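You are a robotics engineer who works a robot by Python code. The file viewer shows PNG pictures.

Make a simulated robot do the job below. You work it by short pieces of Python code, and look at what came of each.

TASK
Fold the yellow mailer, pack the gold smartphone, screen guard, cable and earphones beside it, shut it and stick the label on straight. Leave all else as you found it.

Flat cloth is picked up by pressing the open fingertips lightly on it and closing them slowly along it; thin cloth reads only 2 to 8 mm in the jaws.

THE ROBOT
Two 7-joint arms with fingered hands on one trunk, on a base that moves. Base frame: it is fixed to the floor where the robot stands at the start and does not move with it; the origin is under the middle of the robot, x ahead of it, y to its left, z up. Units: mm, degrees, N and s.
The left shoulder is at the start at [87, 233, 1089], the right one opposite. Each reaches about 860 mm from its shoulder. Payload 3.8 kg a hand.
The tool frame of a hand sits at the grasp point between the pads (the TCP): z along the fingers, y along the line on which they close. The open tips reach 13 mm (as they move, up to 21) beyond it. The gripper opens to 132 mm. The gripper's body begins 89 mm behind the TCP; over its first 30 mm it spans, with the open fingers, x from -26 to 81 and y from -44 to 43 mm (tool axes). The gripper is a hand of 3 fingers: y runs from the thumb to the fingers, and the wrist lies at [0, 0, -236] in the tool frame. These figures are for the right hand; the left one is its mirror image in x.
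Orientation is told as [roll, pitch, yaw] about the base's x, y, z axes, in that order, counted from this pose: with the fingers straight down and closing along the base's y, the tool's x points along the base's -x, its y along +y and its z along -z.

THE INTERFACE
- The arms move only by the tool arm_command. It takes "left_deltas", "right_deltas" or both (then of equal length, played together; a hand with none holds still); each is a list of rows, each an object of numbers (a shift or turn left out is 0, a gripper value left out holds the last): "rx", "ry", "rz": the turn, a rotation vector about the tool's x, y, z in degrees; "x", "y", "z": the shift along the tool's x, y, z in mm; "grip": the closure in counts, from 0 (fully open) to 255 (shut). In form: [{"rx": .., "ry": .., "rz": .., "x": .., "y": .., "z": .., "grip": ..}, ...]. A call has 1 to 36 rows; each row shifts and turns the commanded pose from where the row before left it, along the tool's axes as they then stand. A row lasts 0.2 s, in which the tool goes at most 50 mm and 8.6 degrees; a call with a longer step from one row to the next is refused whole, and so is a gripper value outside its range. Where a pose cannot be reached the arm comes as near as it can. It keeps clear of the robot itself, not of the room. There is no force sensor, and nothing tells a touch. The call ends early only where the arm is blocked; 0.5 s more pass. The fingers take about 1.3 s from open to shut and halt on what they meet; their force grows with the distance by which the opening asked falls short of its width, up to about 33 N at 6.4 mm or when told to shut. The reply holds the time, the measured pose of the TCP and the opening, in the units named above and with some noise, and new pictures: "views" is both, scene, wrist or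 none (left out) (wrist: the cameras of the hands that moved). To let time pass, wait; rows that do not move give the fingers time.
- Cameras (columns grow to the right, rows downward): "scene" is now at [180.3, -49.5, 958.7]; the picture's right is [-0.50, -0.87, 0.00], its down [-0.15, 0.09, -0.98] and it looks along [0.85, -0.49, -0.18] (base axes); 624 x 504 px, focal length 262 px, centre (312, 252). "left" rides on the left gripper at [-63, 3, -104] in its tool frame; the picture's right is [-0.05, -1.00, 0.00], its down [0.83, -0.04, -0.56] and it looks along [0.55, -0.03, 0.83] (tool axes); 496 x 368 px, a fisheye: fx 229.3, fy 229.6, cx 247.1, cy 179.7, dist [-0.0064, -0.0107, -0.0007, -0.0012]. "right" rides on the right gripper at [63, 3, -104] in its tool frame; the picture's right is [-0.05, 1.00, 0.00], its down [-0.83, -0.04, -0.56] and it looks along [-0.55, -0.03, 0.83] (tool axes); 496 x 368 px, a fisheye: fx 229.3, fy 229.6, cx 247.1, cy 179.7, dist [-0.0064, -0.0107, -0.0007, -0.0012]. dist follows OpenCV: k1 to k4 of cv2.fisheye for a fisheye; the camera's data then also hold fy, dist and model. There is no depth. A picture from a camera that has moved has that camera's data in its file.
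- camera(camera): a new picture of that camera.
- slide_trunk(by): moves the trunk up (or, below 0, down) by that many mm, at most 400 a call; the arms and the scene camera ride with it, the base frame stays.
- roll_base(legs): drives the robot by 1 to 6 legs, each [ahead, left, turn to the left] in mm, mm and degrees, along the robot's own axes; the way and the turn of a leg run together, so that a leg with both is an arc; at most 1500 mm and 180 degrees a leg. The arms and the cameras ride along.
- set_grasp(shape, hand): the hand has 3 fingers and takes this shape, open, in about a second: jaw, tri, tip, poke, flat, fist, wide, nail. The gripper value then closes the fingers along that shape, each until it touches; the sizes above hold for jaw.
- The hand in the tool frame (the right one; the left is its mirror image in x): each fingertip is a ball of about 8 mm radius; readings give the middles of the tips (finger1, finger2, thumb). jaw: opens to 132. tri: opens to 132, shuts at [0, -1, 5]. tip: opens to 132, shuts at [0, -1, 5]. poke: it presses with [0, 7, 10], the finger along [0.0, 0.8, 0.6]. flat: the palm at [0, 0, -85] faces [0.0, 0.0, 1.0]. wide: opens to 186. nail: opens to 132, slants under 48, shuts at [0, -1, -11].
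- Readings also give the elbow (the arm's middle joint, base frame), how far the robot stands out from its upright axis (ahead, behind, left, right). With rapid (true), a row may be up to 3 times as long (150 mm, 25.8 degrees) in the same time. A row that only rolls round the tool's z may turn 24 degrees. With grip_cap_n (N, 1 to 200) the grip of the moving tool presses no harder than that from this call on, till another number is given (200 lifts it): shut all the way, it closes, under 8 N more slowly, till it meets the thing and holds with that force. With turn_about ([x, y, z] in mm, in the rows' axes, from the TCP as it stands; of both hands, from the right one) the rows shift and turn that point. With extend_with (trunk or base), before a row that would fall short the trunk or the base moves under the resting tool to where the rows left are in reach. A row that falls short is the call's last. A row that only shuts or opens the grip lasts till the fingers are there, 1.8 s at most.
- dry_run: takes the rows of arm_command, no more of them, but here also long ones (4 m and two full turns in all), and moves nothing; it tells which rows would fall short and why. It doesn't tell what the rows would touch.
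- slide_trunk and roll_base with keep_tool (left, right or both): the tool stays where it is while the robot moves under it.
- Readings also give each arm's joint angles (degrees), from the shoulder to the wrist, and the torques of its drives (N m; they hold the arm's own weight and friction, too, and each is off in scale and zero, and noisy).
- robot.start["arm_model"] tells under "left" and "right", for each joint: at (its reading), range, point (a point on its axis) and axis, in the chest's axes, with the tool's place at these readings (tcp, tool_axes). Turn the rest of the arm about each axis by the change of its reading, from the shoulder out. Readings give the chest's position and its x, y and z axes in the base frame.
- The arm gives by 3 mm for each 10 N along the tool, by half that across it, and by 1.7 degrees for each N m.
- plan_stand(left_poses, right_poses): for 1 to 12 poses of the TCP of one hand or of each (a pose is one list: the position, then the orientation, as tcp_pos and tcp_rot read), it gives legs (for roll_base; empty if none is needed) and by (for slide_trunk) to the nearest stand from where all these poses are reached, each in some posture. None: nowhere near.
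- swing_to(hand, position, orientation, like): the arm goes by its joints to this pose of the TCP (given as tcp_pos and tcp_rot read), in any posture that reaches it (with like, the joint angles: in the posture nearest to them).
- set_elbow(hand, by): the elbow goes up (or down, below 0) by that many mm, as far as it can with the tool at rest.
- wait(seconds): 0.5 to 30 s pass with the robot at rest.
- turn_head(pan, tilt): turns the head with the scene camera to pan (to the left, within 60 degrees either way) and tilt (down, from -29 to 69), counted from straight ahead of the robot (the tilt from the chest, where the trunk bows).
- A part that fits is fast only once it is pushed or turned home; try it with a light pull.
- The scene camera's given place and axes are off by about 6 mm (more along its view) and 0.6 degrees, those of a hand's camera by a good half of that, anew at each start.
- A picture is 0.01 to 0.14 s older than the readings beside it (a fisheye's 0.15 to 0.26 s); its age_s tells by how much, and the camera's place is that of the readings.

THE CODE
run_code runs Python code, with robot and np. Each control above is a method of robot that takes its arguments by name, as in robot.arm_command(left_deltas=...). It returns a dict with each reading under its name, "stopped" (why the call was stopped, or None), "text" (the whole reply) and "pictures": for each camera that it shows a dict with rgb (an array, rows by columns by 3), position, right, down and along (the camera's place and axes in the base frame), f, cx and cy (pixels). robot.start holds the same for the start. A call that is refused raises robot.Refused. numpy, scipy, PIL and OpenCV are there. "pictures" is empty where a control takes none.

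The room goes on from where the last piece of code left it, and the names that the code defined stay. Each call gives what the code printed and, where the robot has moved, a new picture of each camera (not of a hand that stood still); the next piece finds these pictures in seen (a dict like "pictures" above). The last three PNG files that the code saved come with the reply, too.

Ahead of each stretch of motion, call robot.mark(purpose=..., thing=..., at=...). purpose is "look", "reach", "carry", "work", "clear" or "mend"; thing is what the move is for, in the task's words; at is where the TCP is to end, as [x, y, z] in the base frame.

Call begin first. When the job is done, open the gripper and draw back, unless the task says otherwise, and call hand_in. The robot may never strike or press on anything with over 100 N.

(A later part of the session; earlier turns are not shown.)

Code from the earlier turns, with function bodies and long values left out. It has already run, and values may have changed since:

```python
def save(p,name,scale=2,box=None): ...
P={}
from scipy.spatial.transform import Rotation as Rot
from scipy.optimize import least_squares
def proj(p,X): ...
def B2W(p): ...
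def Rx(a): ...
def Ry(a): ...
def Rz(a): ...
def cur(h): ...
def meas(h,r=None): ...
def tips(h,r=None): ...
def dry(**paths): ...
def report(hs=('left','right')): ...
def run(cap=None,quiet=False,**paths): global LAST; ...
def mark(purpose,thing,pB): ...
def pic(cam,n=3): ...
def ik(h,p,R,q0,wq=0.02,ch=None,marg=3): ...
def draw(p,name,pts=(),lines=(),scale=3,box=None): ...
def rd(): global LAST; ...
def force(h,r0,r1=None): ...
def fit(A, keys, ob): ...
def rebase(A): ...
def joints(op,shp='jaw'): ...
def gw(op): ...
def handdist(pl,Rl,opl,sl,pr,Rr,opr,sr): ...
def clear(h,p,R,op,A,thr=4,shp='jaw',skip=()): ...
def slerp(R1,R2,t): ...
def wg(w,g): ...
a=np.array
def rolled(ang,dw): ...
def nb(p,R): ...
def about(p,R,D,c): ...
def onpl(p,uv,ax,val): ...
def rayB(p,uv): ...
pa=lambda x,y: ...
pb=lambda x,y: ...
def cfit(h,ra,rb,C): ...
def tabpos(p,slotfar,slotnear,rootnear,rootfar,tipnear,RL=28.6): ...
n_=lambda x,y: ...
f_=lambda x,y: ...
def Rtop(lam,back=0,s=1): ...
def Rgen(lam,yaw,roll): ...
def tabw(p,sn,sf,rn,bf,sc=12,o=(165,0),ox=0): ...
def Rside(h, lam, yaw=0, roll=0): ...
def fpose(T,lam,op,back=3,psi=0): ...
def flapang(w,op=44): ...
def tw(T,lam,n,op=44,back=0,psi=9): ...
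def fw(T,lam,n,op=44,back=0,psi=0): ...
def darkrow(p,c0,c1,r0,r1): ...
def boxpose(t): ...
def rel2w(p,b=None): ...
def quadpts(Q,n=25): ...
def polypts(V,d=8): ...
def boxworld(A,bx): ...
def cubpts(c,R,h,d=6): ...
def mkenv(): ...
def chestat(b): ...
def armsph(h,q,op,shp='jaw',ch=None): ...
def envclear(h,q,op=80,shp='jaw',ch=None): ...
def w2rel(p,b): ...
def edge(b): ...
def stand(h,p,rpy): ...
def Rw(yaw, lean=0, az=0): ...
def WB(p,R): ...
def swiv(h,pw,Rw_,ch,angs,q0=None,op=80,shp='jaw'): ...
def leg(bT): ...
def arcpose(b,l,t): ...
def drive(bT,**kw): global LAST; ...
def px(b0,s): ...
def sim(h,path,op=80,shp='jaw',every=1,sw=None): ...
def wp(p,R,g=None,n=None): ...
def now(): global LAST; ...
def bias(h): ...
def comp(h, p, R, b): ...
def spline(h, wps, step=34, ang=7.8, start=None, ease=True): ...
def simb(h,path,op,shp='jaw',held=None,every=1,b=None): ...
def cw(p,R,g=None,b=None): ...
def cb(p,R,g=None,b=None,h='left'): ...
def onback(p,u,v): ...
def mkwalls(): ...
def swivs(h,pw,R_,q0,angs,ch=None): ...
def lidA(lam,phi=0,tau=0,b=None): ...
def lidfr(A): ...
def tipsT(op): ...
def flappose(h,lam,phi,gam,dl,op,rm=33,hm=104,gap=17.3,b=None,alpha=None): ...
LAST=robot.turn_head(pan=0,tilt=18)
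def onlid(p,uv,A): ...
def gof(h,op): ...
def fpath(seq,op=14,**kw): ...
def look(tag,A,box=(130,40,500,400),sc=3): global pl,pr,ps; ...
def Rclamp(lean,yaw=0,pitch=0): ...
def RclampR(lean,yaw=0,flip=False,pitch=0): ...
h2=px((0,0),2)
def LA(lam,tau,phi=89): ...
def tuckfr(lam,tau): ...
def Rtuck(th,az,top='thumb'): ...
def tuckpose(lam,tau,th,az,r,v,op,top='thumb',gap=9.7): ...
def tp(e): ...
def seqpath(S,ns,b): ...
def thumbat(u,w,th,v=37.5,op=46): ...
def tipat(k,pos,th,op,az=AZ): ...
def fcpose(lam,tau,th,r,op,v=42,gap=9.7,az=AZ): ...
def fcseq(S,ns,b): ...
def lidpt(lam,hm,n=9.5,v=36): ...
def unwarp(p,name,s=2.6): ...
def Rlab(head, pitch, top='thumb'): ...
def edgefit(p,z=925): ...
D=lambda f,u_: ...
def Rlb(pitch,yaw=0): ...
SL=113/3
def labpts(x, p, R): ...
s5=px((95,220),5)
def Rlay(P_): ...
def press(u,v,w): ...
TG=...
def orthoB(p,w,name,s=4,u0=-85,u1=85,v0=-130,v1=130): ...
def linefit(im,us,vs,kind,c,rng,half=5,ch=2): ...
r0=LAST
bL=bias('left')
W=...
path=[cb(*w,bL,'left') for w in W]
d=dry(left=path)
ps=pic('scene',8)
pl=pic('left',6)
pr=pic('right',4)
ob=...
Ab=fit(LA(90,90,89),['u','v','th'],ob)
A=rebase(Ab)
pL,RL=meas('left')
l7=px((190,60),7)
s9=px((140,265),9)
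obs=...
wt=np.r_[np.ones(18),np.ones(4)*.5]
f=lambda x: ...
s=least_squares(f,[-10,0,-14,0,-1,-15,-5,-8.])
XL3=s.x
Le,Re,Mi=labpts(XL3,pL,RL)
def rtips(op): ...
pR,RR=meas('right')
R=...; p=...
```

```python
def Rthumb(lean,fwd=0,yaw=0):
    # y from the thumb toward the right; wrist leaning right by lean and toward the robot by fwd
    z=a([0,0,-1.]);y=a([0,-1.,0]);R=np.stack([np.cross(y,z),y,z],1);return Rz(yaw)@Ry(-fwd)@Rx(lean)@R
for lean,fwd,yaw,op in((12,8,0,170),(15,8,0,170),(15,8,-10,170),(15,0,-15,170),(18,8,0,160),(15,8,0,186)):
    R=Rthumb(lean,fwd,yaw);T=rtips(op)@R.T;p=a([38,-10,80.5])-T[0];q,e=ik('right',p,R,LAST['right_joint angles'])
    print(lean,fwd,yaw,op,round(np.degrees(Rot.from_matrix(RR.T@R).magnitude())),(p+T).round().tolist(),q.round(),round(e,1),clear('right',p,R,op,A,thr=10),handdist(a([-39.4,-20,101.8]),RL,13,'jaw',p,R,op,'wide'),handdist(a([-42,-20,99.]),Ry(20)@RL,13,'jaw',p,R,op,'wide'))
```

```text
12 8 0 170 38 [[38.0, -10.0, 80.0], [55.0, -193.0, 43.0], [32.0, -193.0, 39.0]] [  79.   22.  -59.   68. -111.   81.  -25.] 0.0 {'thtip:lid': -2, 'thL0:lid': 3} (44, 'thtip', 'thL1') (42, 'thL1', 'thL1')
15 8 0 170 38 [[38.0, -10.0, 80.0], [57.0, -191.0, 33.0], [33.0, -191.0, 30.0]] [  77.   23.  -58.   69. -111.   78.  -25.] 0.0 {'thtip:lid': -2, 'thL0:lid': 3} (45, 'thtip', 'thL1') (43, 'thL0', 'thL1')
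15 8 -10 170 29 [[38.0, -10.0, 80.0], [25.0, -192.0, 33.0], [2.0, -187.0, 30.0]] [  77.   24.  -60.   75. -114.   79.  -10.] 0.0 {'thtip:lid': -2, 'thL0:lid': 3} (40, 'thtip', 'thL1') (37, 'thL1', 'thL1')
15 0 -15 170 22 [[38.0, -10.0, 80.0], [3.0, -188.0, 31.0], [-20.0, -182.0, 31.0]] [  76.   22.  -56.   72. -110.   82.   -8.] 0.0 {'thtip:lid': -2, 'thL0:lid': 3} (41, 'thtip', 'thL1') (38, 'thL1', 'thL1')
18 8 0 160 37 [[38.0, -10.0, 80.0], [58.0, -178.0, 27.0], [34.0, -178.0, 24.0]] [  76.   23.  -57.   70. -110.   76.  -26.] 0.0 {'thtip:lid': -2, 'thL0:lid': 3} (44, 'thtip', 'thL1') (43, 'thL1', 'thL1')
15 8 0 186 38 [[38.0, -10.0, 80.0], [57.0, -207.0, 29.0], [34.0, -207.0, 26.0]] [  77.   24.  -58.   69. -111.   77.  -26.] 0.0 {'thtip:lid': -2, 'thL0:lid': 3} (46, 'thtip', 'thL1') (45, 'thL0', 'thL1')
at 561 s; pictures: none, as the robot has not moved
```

```python
bL=bias('left');bR=bias('right');pL,RL=meas('left');pR,RR=meas('right')
RT=Rthumb(15,6,-8);TT=rtips(186)@RT.T;thv=lambda u,v,w:a([u,v,w],float)-TT[0]
W=[(pR+a([0,-6,28]),RR,255),(pR+a([-6,-45,48]),slerp(RR,RT,.5),gw(110)),(thv(40,-16,122),RT,0)]
pr_=spline('right',[cb(*w,bR,'right') for w in W],step=17)
for p,R,g in pr_:
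    print((p+bR[0]).round(),round(186*(1-g/255)),[min(list(clear('right',p+bR[0],bR[1]@R,o_,A,thr=40).values())+[40]) for o_ in(0,186*(1-g/255))])
XF=XL3.copy();XF[6:]=[20,1]
wd=(Le[3]-Re[3])/76;Cx=Rz(-1.0)@Rx(-np.degrees(np.arcsin(wd[2])));RL40=Cx@RL;Rlay=lambda P_:Ry(P_-40.)@RL40
def at_far(P_,u,w,v=-20):
    R=Rlay(P_);m_=labpts(XF,np.zeros(3),R)[2];return a([u,v,w])-m_[3],R
def at_flat(P_,h1,v=-20):
    R=Rlay(P_);m_=labpts(XF,np.zeros(3),R)[2];j1=a([56.5-SL-np.sqrt(SL**2-h1**2),v,73.3+h1]);return j1-m_[1],R
for nm,(p,R) in(('hover',at_far(26,56.5,82)),('touch',at_far(26,56.3,73.3)),('40',at_flat(40,11)),('46',at_flat(46,8)),('52',at_flat(52,5)),('60',at_flat(60,1))):
    L_,R_,M_=labpts(XF,p,R);print(nm,p.round(1),'yaw',np.degrees(np.arctan2(-(L_[3]-R_[3])[0],(L_[3]-R_[3])[1])).round(2),(L_[3]-R_[3])[2].round(1),clear('left',p,R,13,A,thr=8),ik('left',p,R,LAST['left_joint angles'])[0].round())
```

```text
[ 49. -16.  92.] 0 [3, 3]
[ 49. -20. 108.] 0 [18, 18]
[ 48. -28. 118.] 110 [29, 7]
[ 45. -44. 127.] 110 [39, 18]
[ 43. -60. 131.] 110 [40, 22]
[ 40. -72. 129.] 186 [40, 40]
[ 38. -84. 122.] 186 [33, 40]
[ 35. -95. 110.] 186 [21, 40]
[  32. -106.   93.] 186 [3, 40]
[  31. -111.   82.] 186 [-7, 39]
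hover [-31.5 -21.5 132.7] yaw 0.21 -0.1 {} [  46.   47.  -52.  132.    2.  -82. -115.]
touch [-31.7 -21.5 124. ] yaw 0.21 -0.1 {} [  45.   47.  -52.  132.    1.  -81. -115.]
40 [-37.2 -21.3 101.5] yaw 0.21 -0.0 {'fbL1:f': 7, 'fctip:lid': 7, 'fcL0:lid': 6, 'fcL1:lid': 6, 'fbtip:lid': 5, 'fbL0:lid': 5, 'fbL1:lid': 5, 'fcL1:tuck': 8, 'fbL1:tuck': 6} [  50.   46.  -49.  128.   19.  -86. -119.]
46 [-36.1 -21.3 100.5] yaw 0.21 0.0 {'fctip:lid': 6, 'fcL0:lid': 7, 'fbtip:lid': 5, 'fbL0:lid': 5, 'fbL1:lid': 7} [  52.   45.  -47.  126.   27.  -89. -121.]
52 [-34.5 -21.3  99.2] yaw 0.21 0.1 {'fctip:lid': 6, 'fcL0:lid': 7, 'fbtip:lid': 4, 'fbL0:lid': 6} [  55.   44.  -46.  122.   35.  -92. -124.]
60 [-31.7 -21.3  97.3] yaw 0.2 0.1 {'fctip:lid': 5, 'fcL0:lid': 7, 'fbtip:lid': 4, 'fbL0:lid': 6} [  57.   42.  -43.  116.   43.  -96. -127.]
at 561 s; pictures: none, as the robot has not moved
```

```python
pr_=[(p,R,255 if i<2 else 0) for i,(p,R,g) in enumerate(pr_)]
hp,hR=at_far(26,56.5,83)
pl_=spline('left',[cb(a([-61,-19,131.]),Rlay(29),gw(13),bL,'left'),cb(hp,hR,gw(13),bL,'left')],step=8)
p,R=cur('left');pl_=[(p,R,gw(13))]*max(len(pr_)-len(pl_),1)+pl_;pr_=pr_+[pr_[-1]]*(len(pl_)-len(pr_))
print([handdist(l[0]+bL[0],l[1],13,'jaw',r_[0]+bR[0],r_[1],min(186,max(0,28*(i-1))),'wide')[0] for i,(l,r_) in enumerate(zip(pl_,pr_))]);d=dry(left=pl_,right=pr_)
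TG=a([[-56.5,18,73.3],[56.5,18,73.3],[56.5,-58,73.3],[-56.5,-58,73.3],[-56.5,18,73.3]])
def look2(tag,LN=()):
    global ps,pl,pr
    ps=pic('scene',6);pl=pic('left',4);pr=pic('right',4);P[tag+'s'],P[tag+'l'],P[tag+'r']=ps,pl,pr
    draw(ps,'s.png',[],[TG]+list(LN),5,(85,225,315,395));draw(pr,'r.png',[],[TG]+list(LN),2);draw(pl,'l.png',[],[TG]+list(LN),4,(150,40,380,260))
if 'every row' in d['text']:
    mark('mend','label',hp);r=run(left=pl_,right=pr_,quiet=True);rd();report()
    Le,Re,Mi=labpts(XF,*meas('left'));look2('n3',[np.vstack([Le,Re[::-1],Le[:1]])])
```

```text
[55, 58, 63, 75, 82, 85, 80, 66, 49, 41]
every row is in reach
left fingertips at the last pose, as now bent (base frame): [[539.0, -223.0, 970.0], [535.0, -246.0, 967.0], [548.0, -238.0, 996.0]]
right fingertips at the last pose, as now bent (base frame): [[607.0, -329.0, 927.0], [583.0, -326.0, 925.0], [595.0, -326.0, 928.0]]
left at [-29.9 -21.5 135.3] err [ 2.3 -0.1  6.6] rot [-0.1 -0.4  0.1] w 13.8 q [  47   47  -52  132    2  -82 -115] 
   tips [[-30.8, -8.3, 122.4], [-32.5, -32.3, 118.5], [-20.0, -23.6, 146.8]]
right at [  30.9 -109.5   78. ] err [ 2.4 -0.4 10.2] rot [ 0.3 -0.8 -0.4] w 185.2 q [  78   25  -55   75 -111   84  -14] 
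   tips [[30.8, -211.1, 64.6], [6.8, -209.3, 62.8], [39.4, -15.4, 120.1]]
at 564 s; pictures: scene, right, left, s.png, r.png, l.png
```

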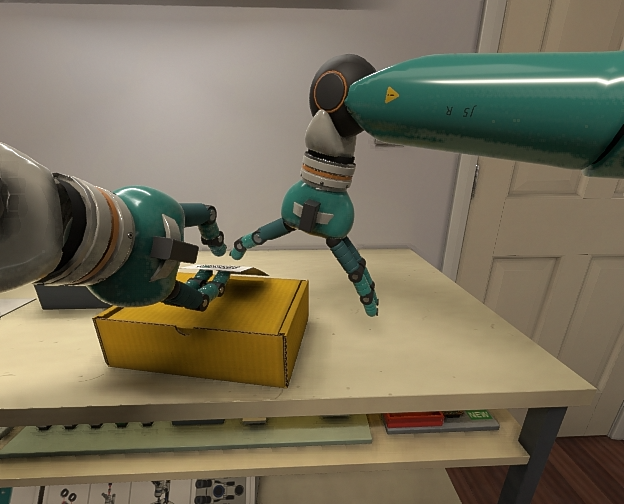

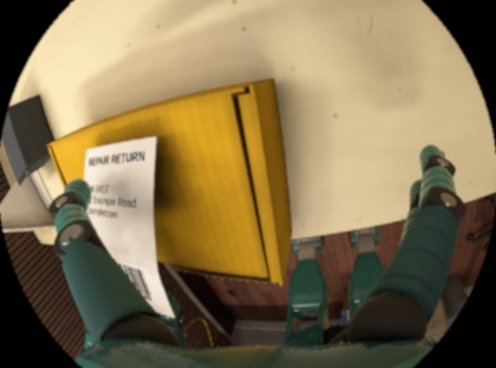

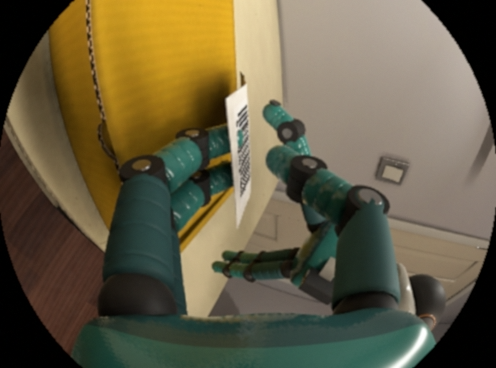

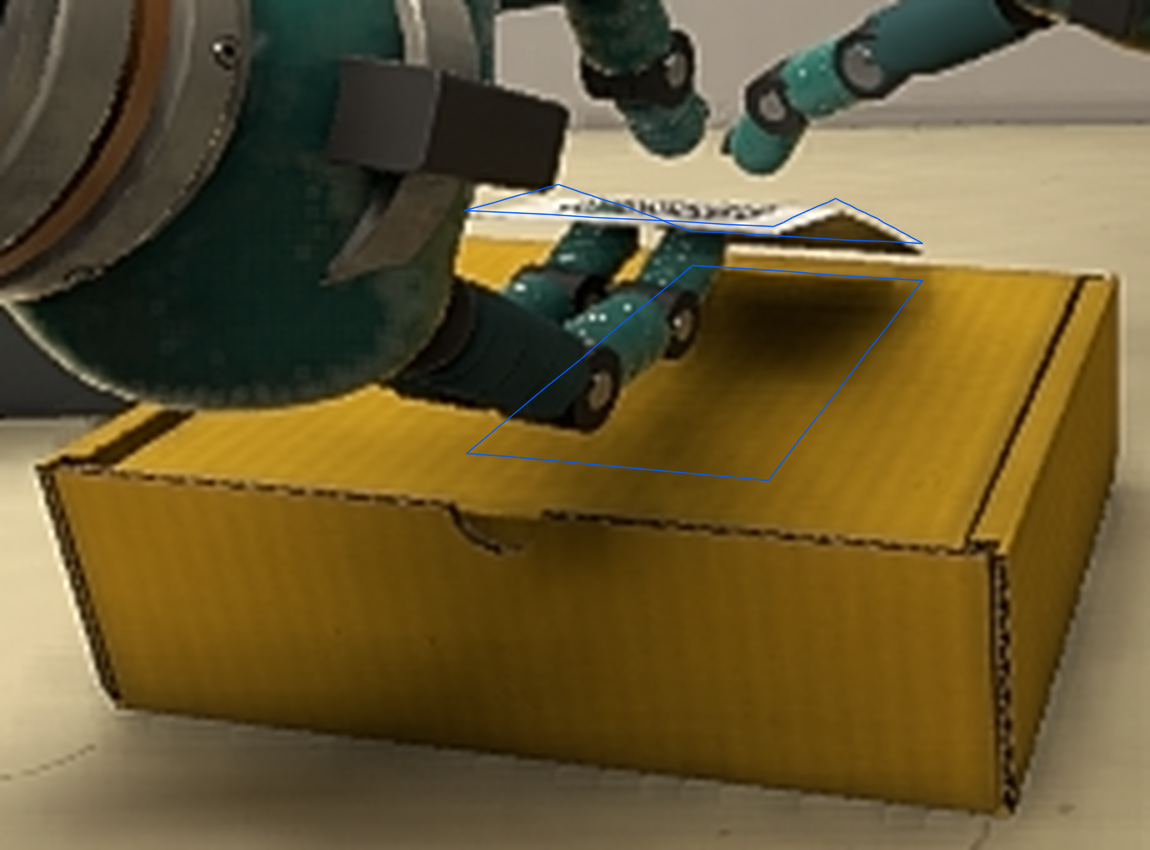

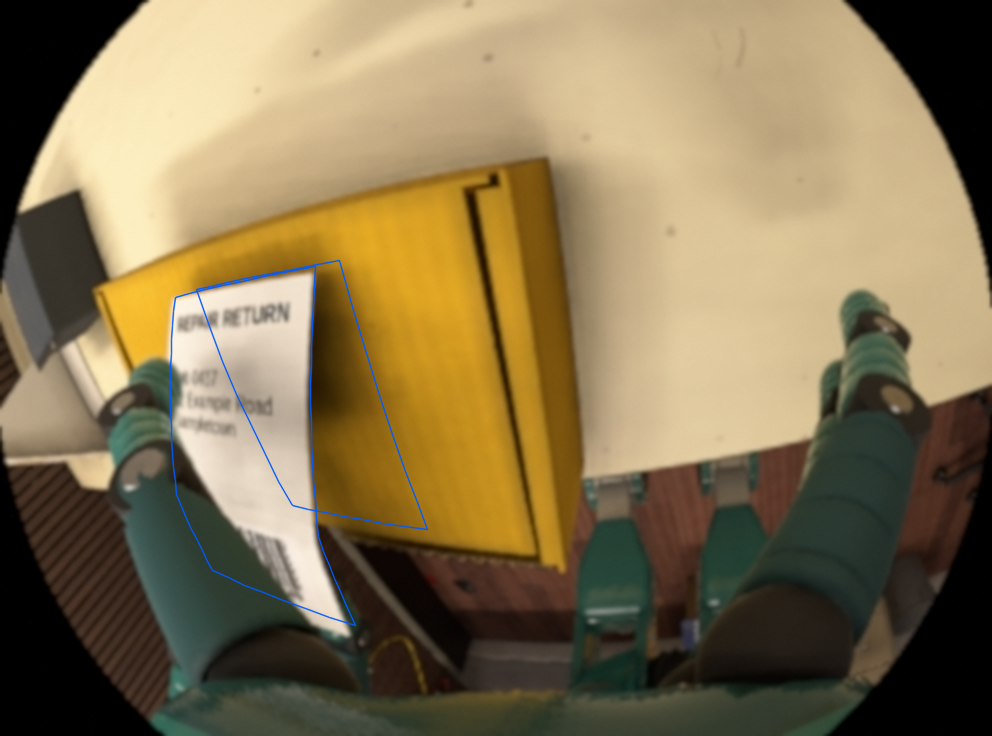

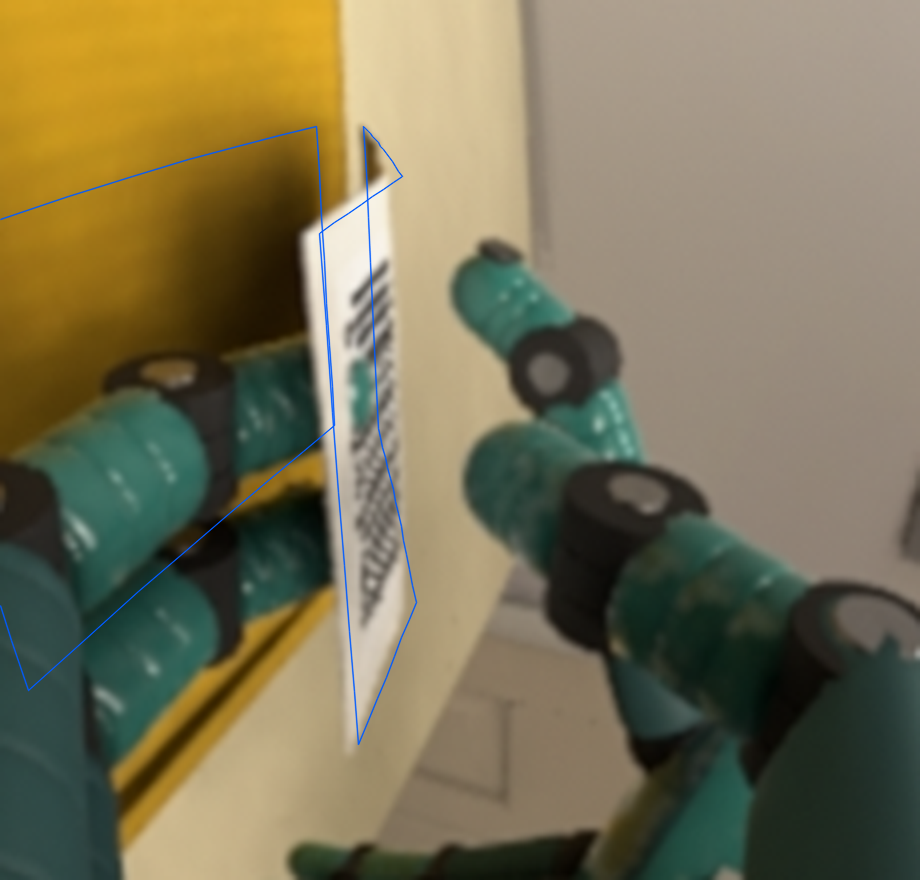

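```python
bL=bias('left');bL=(a([1.2,0,5.6]),bL[1])
W=[at_far(26,57.3,77),at_far(27,57,73.3)]
pe,Re_=at_flat(55,6.5)
for k in(.25,.5,.75,1):
    P_=27+(55-27)*k;R=Rlay(P_);m_=labpts(XF,np.zeros(3),R)[2]
    h1=(1-k)*(labpts(XF,*W[1])[2][1][2]-73.3)+k*6.5;L_=np.sqrt((2*SL)**2-h1**2) if h1>12 else SL+np.sqrt(SL**2-h1**2)
    W.append((a([56.5-L_,-20,73.3+h1])-m_[1],R))
for p,R in W: print(p.round(1),clear('left',p,R,13,A,thr=7),handdist(p,R,13,'jaw',*meas('right'),186,'wide'))
path=[cb(p,R,gw(13),bL,'left') for p,R in W];d=dry(left=path)
if 'every row' in d['text']:
    mark('carry','label (lay it on the lid)',W[-1][0]);r=run(left=path,quiet=True);rd();report(['left']);look2('n4')
    im,us,vs=orthoB(pr,73.3,'r.png');print('label far edge',linefit(im,us,vs,'u',57,(-52,10)),'box back edge',linefit(im,us,vs,'u',73,(-90,60)),'label right edge',linefit(im,us,vs,'v',-58,(-10,52)))
```

```text
[-30.7 -21.5 127.7] {} (39, 'thtip', 'thL1')
[-30.1 -21.5 125.6] {} (39, 'thtip', 'thL1')
[-33.5 -21.3 119.9] {} (41, 'thtip', 'thL1')
[-34.8 -21.3 114.1] {} (42, 'thL0', 'thL1')
[-34.8 -21.3 108. ] {} (40, 'thL1', 'thL1')
[-33.1 -21.3 101.5] {} (36, 'thL1', 'thL1')
every row is in reach
left fingertips at the last pose, as now bent (base frame): [[530.0, -222.0, 939.0], [525.0, -245.0, 938.0], [550.0, -238.0, 956.0]]
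left at [-33.  -21.2 101.1] err [1.4 0.  5.2] rot [ 0.3 -0.4  0. ] w 13.3 q [  57   44  -46  120   39  -93 -124] 
   tips [[-40.3, -8.9, 88.3], [-43.5, -31.9, 87.6], [-18.7, -23.5, 106.3]]
label far edge (np.float64(1.08), np.float64(57.3)) box back edge (np.float64(0.57), np.float64(74.5)) label right edge (np.float64(1.68), np.float64(-54.3))
at 566 s; pictures: scene, left, s.png, l.png, r.png
```

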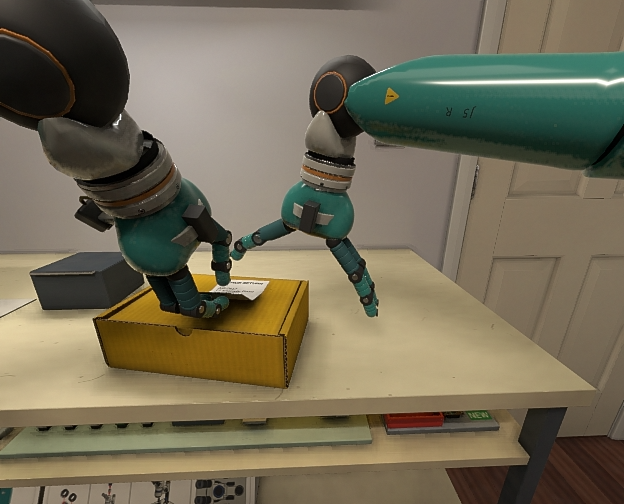

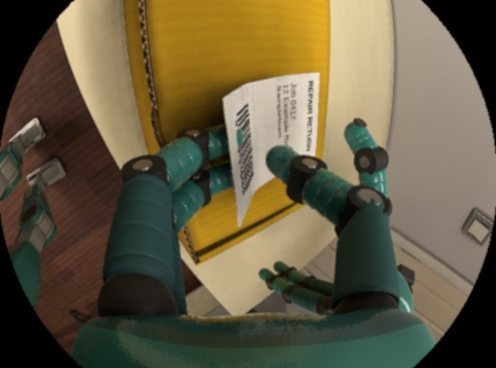

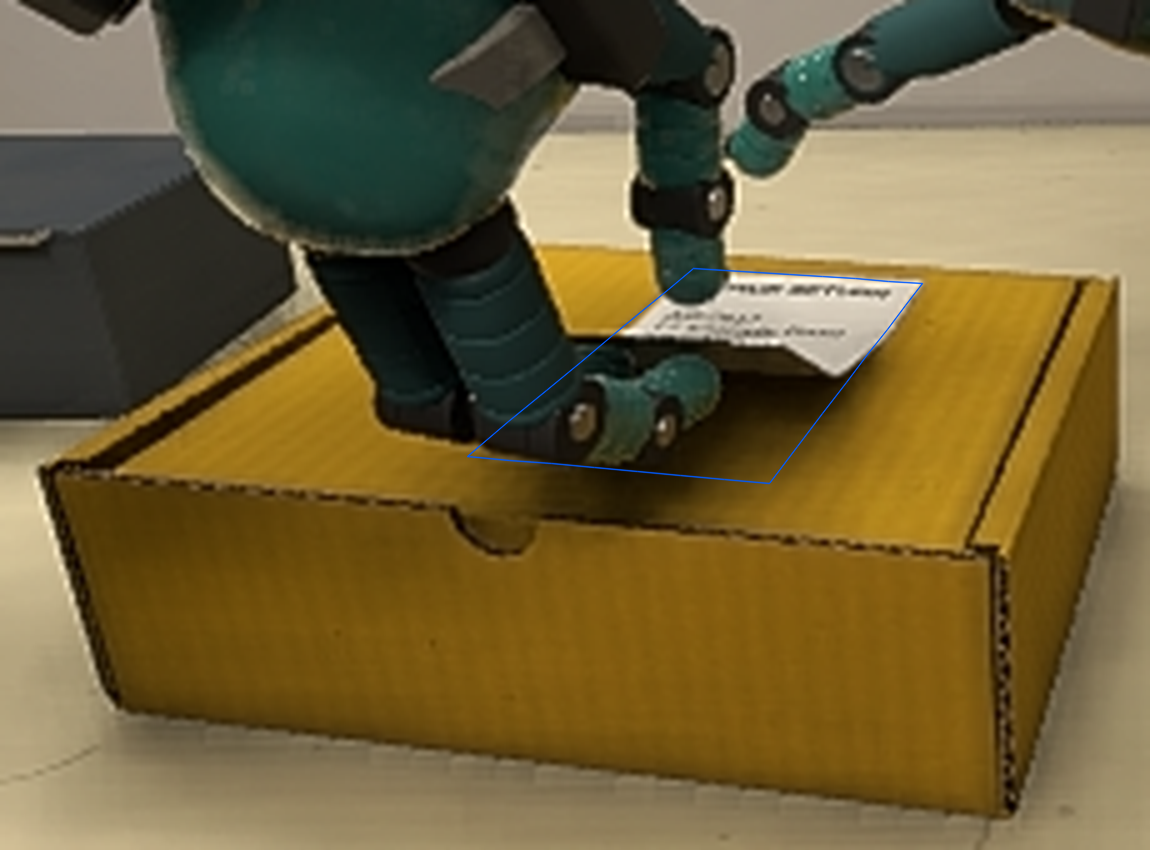

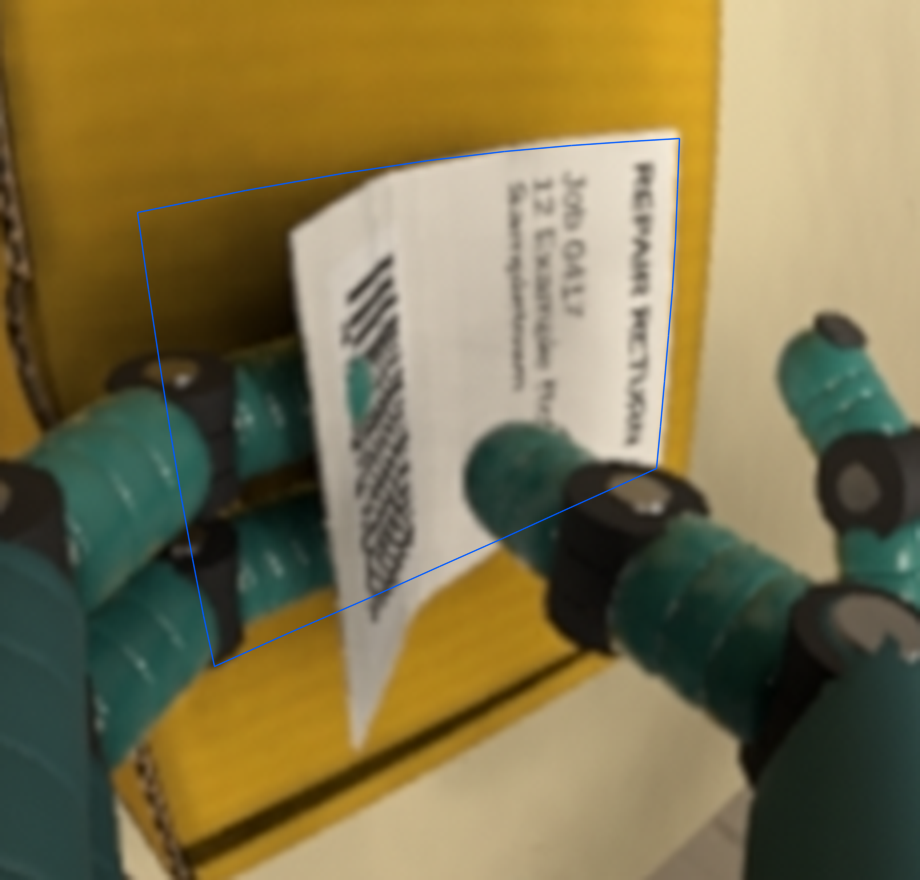

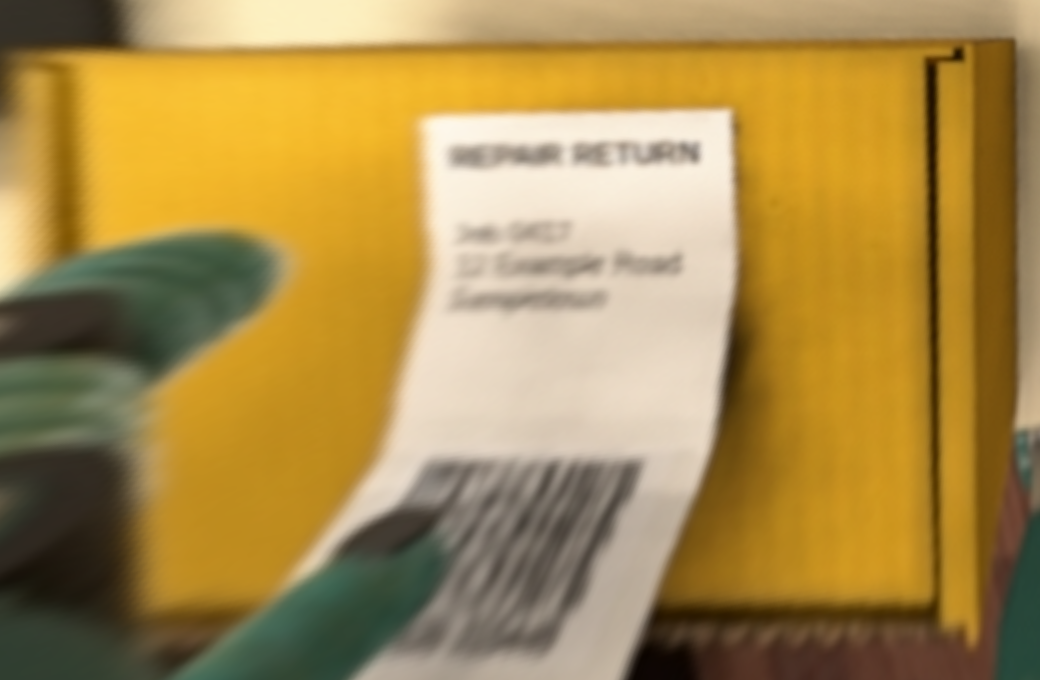

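```python
p,R=cur('left');pl_=[(p+a([0,.2,0]),Rz(-1.0)@R,gw(13))]
p,R=cur('right');pRc=p.copy();r0=LAST
pr_=[(p+a(d_,float),R,0) for d_ in([0,1,-7],[-.5,3,-18],[-1,4.5,-29],[-1,5,-36],[-1,5,-40],[-1,5,-43],[-1,5,-46])]
mark('work','label (press it on)',meas('right')[0]+a([-1,5,-42]))
r=run(left=pl_,right=pr_,quiet=True);rd();report();print(force('right',r0).round(1));look2('n5')
im,us,vs=orthoB(pr,73.3,'r.png');print('label far edge',linefit(im,us,vs,'u',57,(-52,-25)),'box back edge',linefit(im,us,vs,'u',73,(-90,-20)),'label right edge',linefit(im,us,vs,'v',-57,(22,52)))
```

```text
left at [-33.3 -21.3 100.8] err [ 1.1 -0.3  4.9] rot [ 0.3 -0.2  0.1] w 14.3 q [  57   44  -46  120   40  -92 -125] 
   tips [[-40.6, -8.2, 89.7], [-44.0, -31.8, 87.3], [-19.0, -23.8, 105.9]]
right at [  31.1 -104.9   36. ] err [ 3.6 -0.9 14.2] rot [ 1.3 -1.1 -0.4] w 185.6 q [  74   24  -57   72 -113   78  -16] 
   tips [[31.1, -206.3, 20.9], [7.1, -204.5, 19.0], [39.4, -11.6, 79.7]]
[0.7 0.2 5.1]
label far edge (np.float64(-0.02), np.float64(59.2)) box back edge (np.float64(0.16), np.float64(77.5)) label right edge (np.float64(2.5), np.float64(-53.0))
at 568 s; pictures: scene, right, s.png, l.png, r.png
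```

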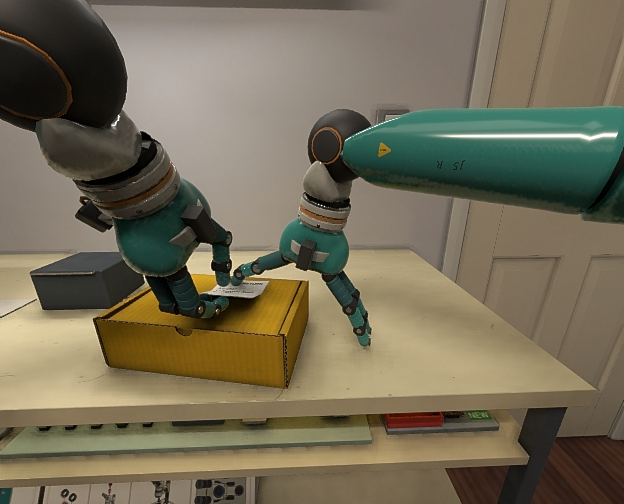

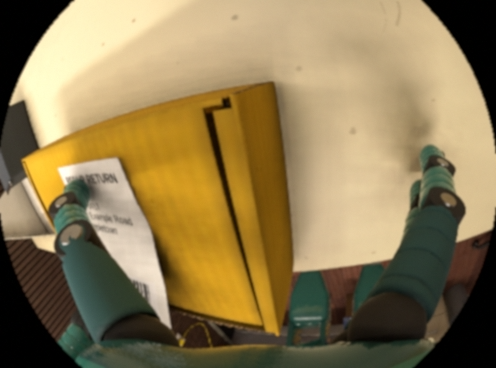

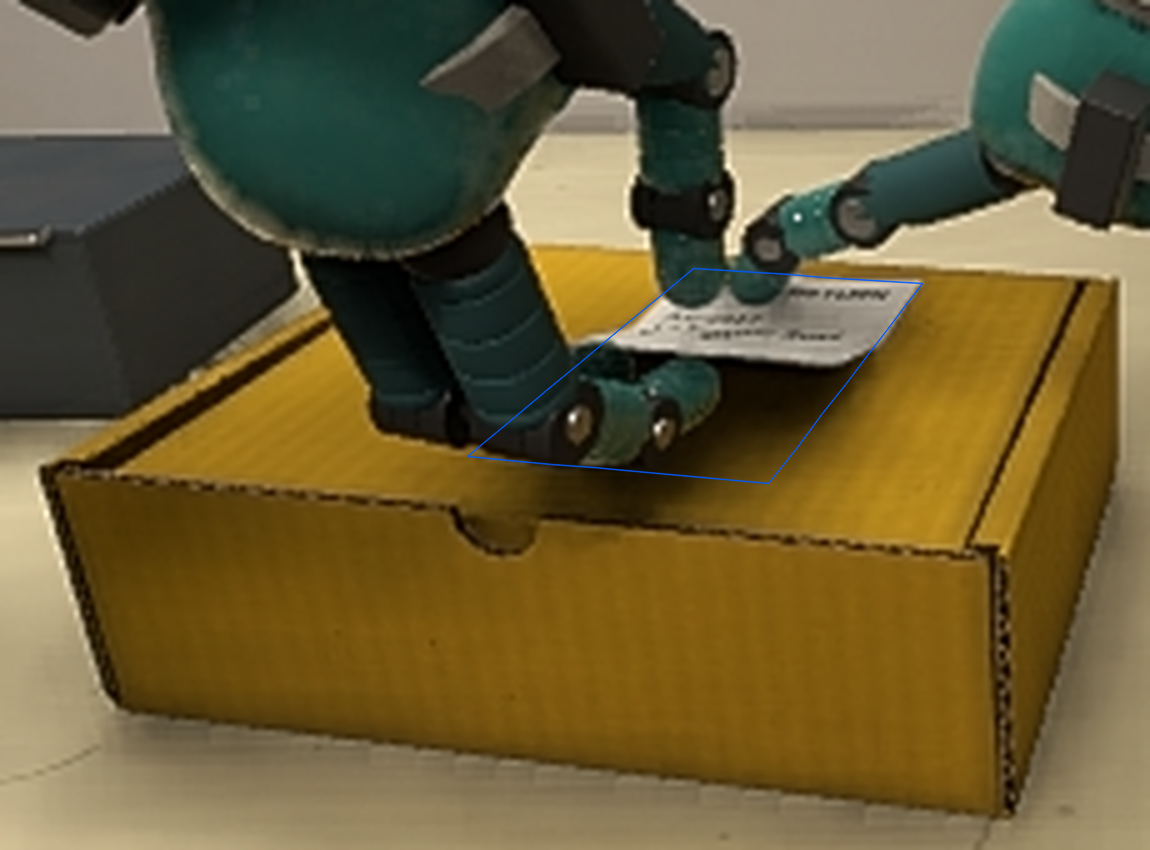

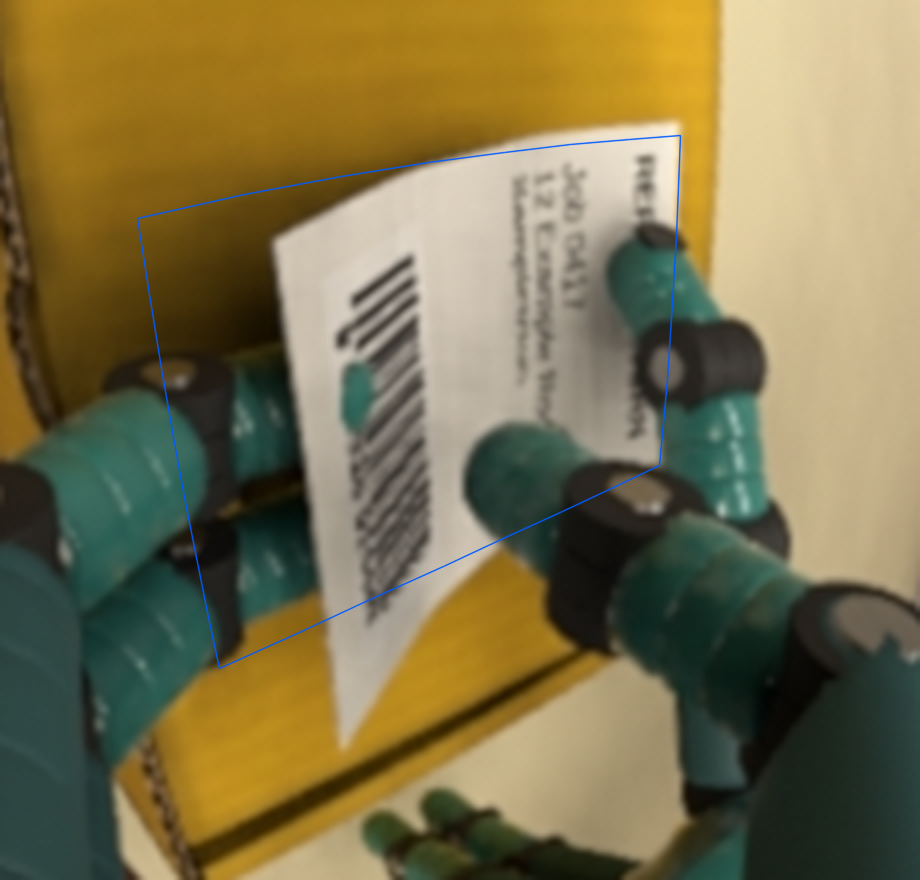

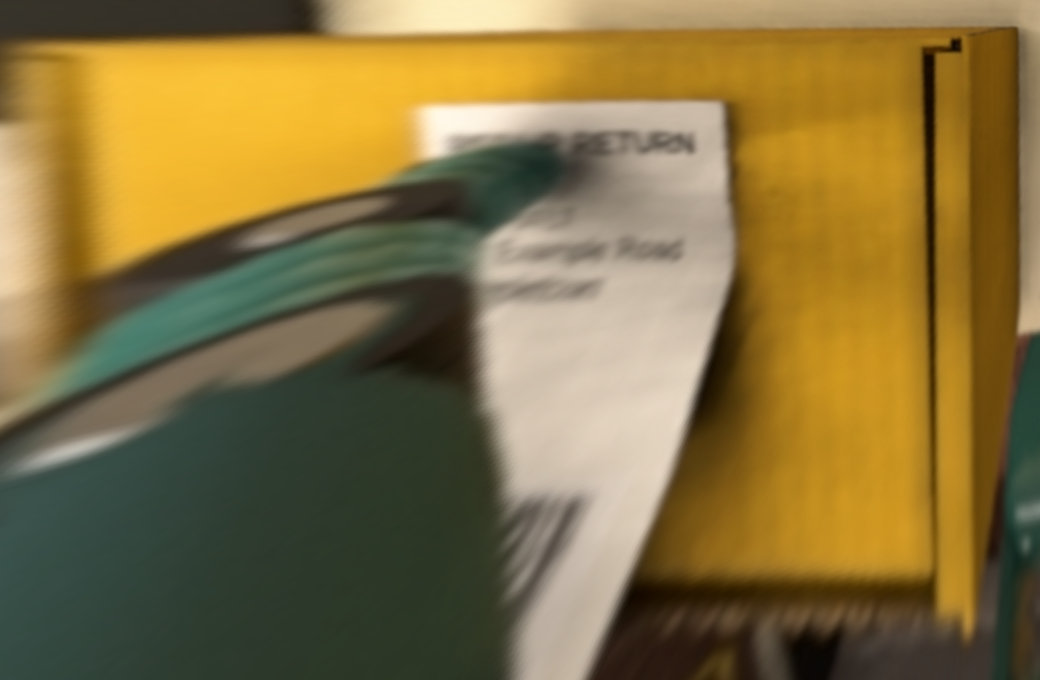

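```python
p,R=cur('right');tl=rtips(186)[0];th0=p+R@tl;path=[]
for k in(1/3,2/3,1):
    R_=Rx(-6*k)@R;path.append((th0+a([0,0,-13*k])-R_@tl,R_,0))
r=run(right=path,quiet=True);rd();report();print(force('right',r0).round(1));rP=LAST;look2('n6');orthoB(pl,73.3,'r.png');
```

```text
left at [-34.1 -22.  100.9] err [ 0.2 -0.9  5. ] rot [ 0.4 -0.2  0.1] w 13.5 q [  57   44  -46  120   40  -92 -125] 
   tips [[-41.8, -9.1, 87.6], [-44.8, -32.5, 87.4], [-19.8, -24.5, 106.0]]
right at [  31.3 -105.8   39.6] err [ 3.9  1.8 20.6] rot [ 3.7 -1.7 -0.1] w 185.6 q [  76   22  -59   71 -114   81  -15] 
   tips [[31.6, -207.9, 30.9], [7.6, -206.4, 28.6], [40.2, -7.8, 78.8]]
[ 1.5  0.9 14.6]
at 570 s; pictures: scene, right, s.png, l.png, r.png
```

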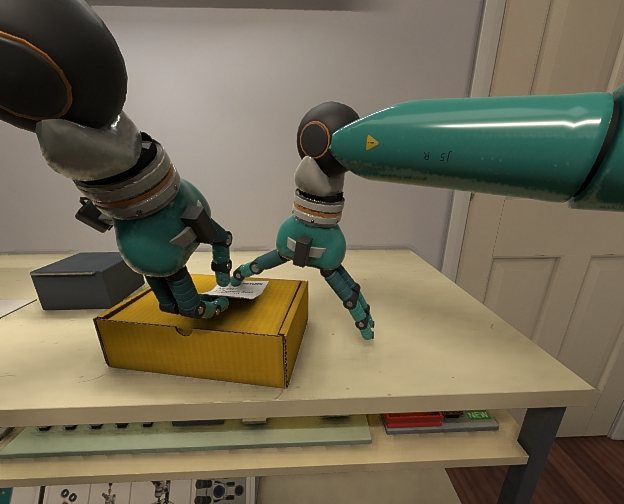

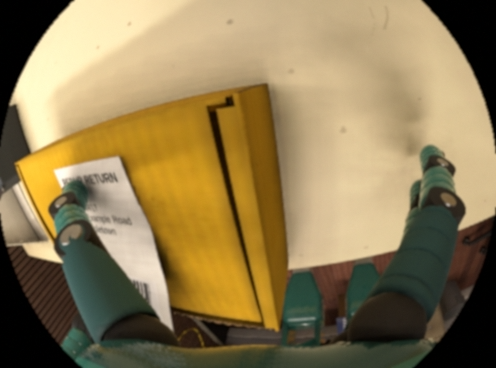

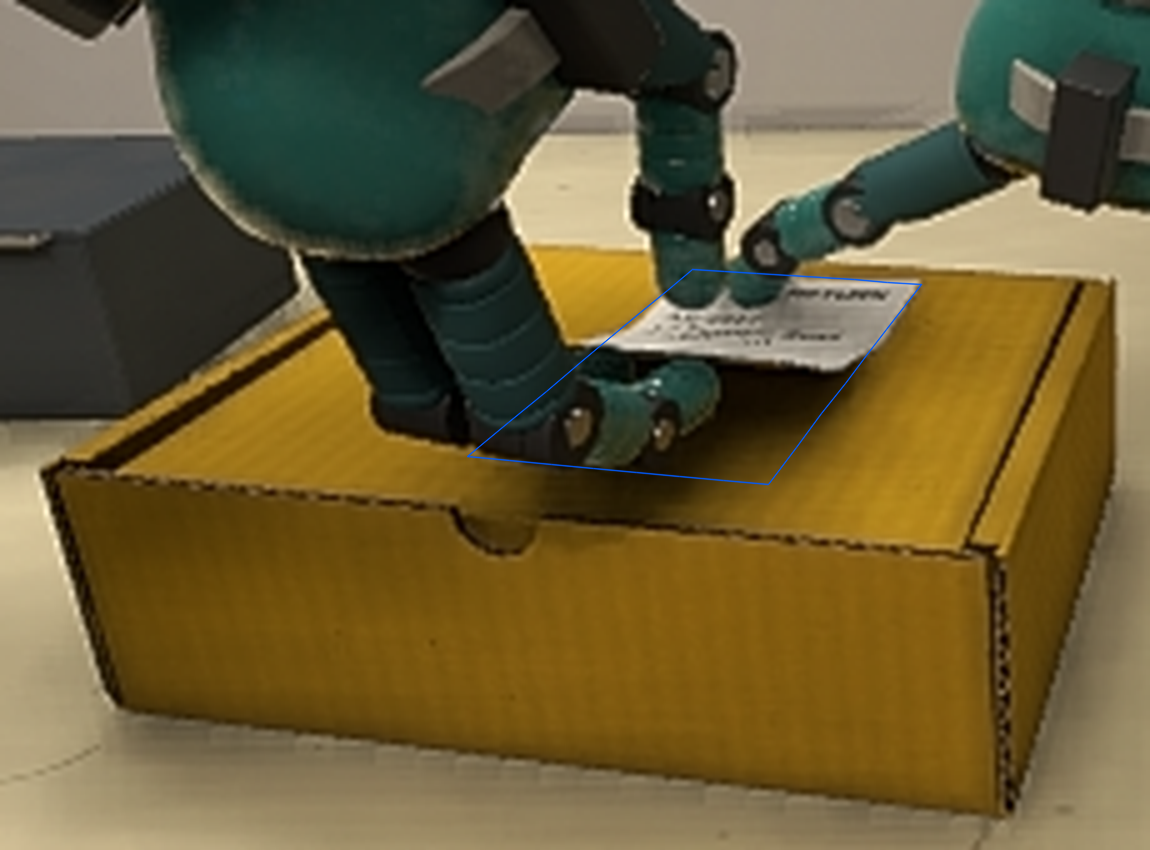

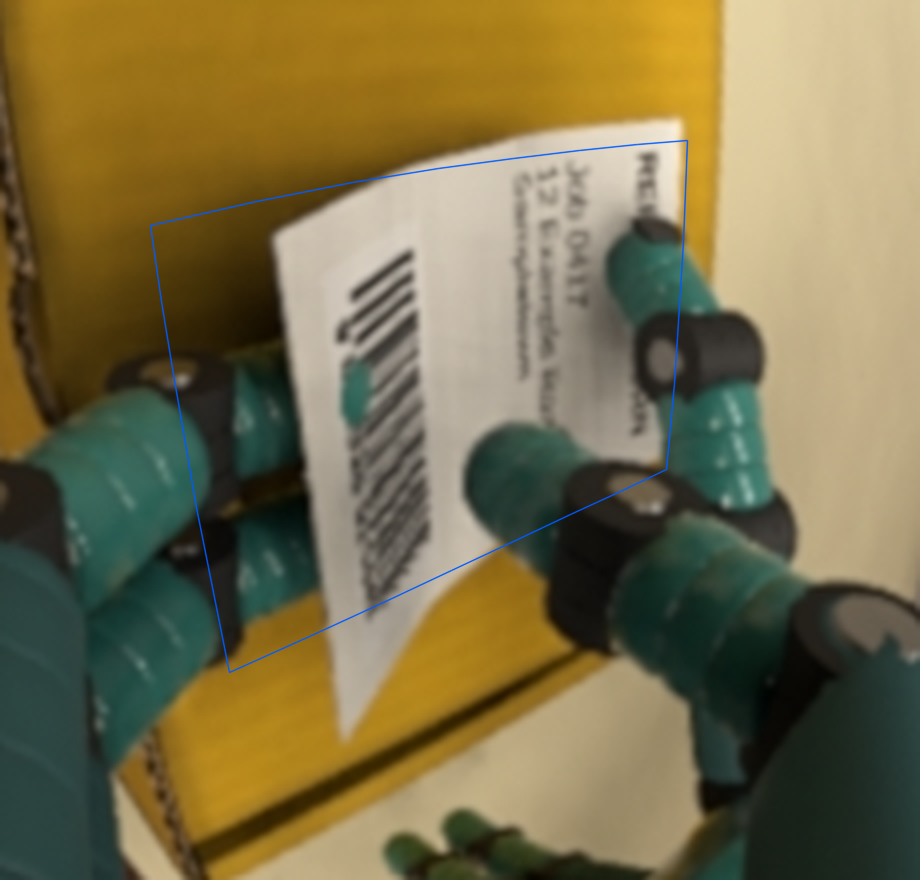

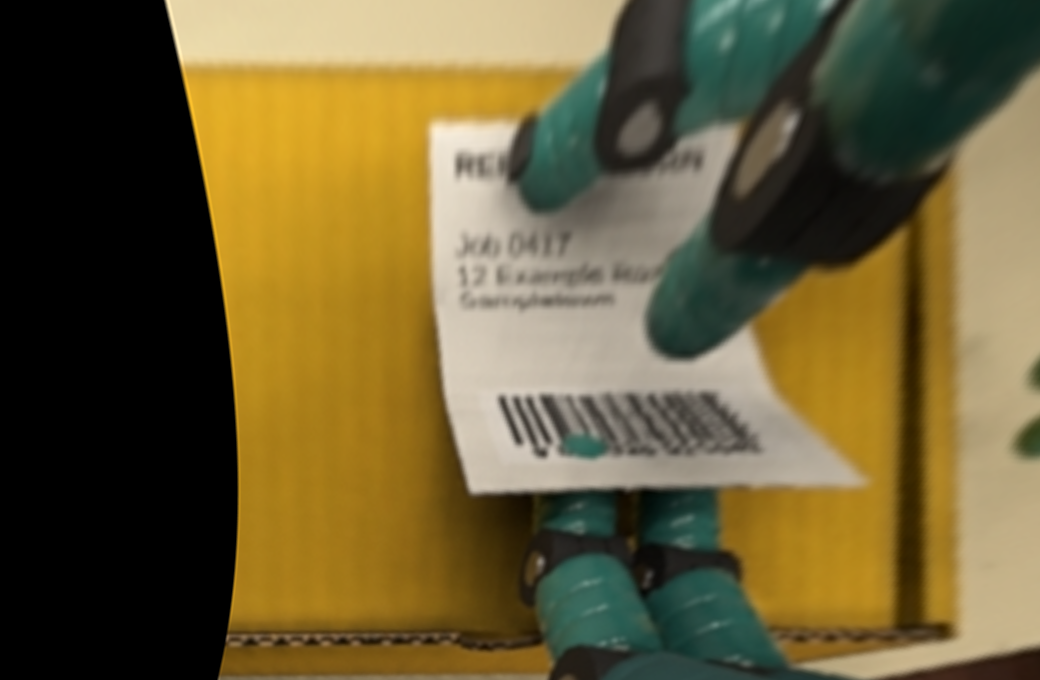

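```python
p,R=cur('left');pLc=p.copy();mark('clear','label',meas('left')[0]+a([-35,0,0]))
r=run(left=[(p+a([-3,0,0.]),R,gw(13)),(p+a([-6,0,0.]),R,gw(13))],quiet=True);rd();report();print(force('left',rP).round(1),force('right',r0).round(1));look2('n7');orthoB(pl,73.3,'r.png');
```

```text
left at [-39.7 -21.3 102.2] err [ 0.7 -0.2  6.3] rot [ 0.3 -0.4  0.1] w 14.5 q [  57   45  -46  121   40  -92 -124] 
   tips [[-47.8, -7.9, 90.1], [-50.4, -31.7, 88.7], [-25.4, -23.7, 107.4]]
right at [  31.6 -106.9   40.8] err [ 4.2  0.7 21.8] rot [ 3.3 -1.4 -0.3] w 185.6 q [  77   22  -59   70 -114   81  -15] 
   tips [[31.6, -209.1, 32.8], [7.6, -207.4, 30.6], [40.2, -10.7, 77.7]]
[-1.9 -0.9  3.1] [ 1.4  2.7 15.1]
at 571 s; pictures: scene, left, s.png, l.png, r.png
```

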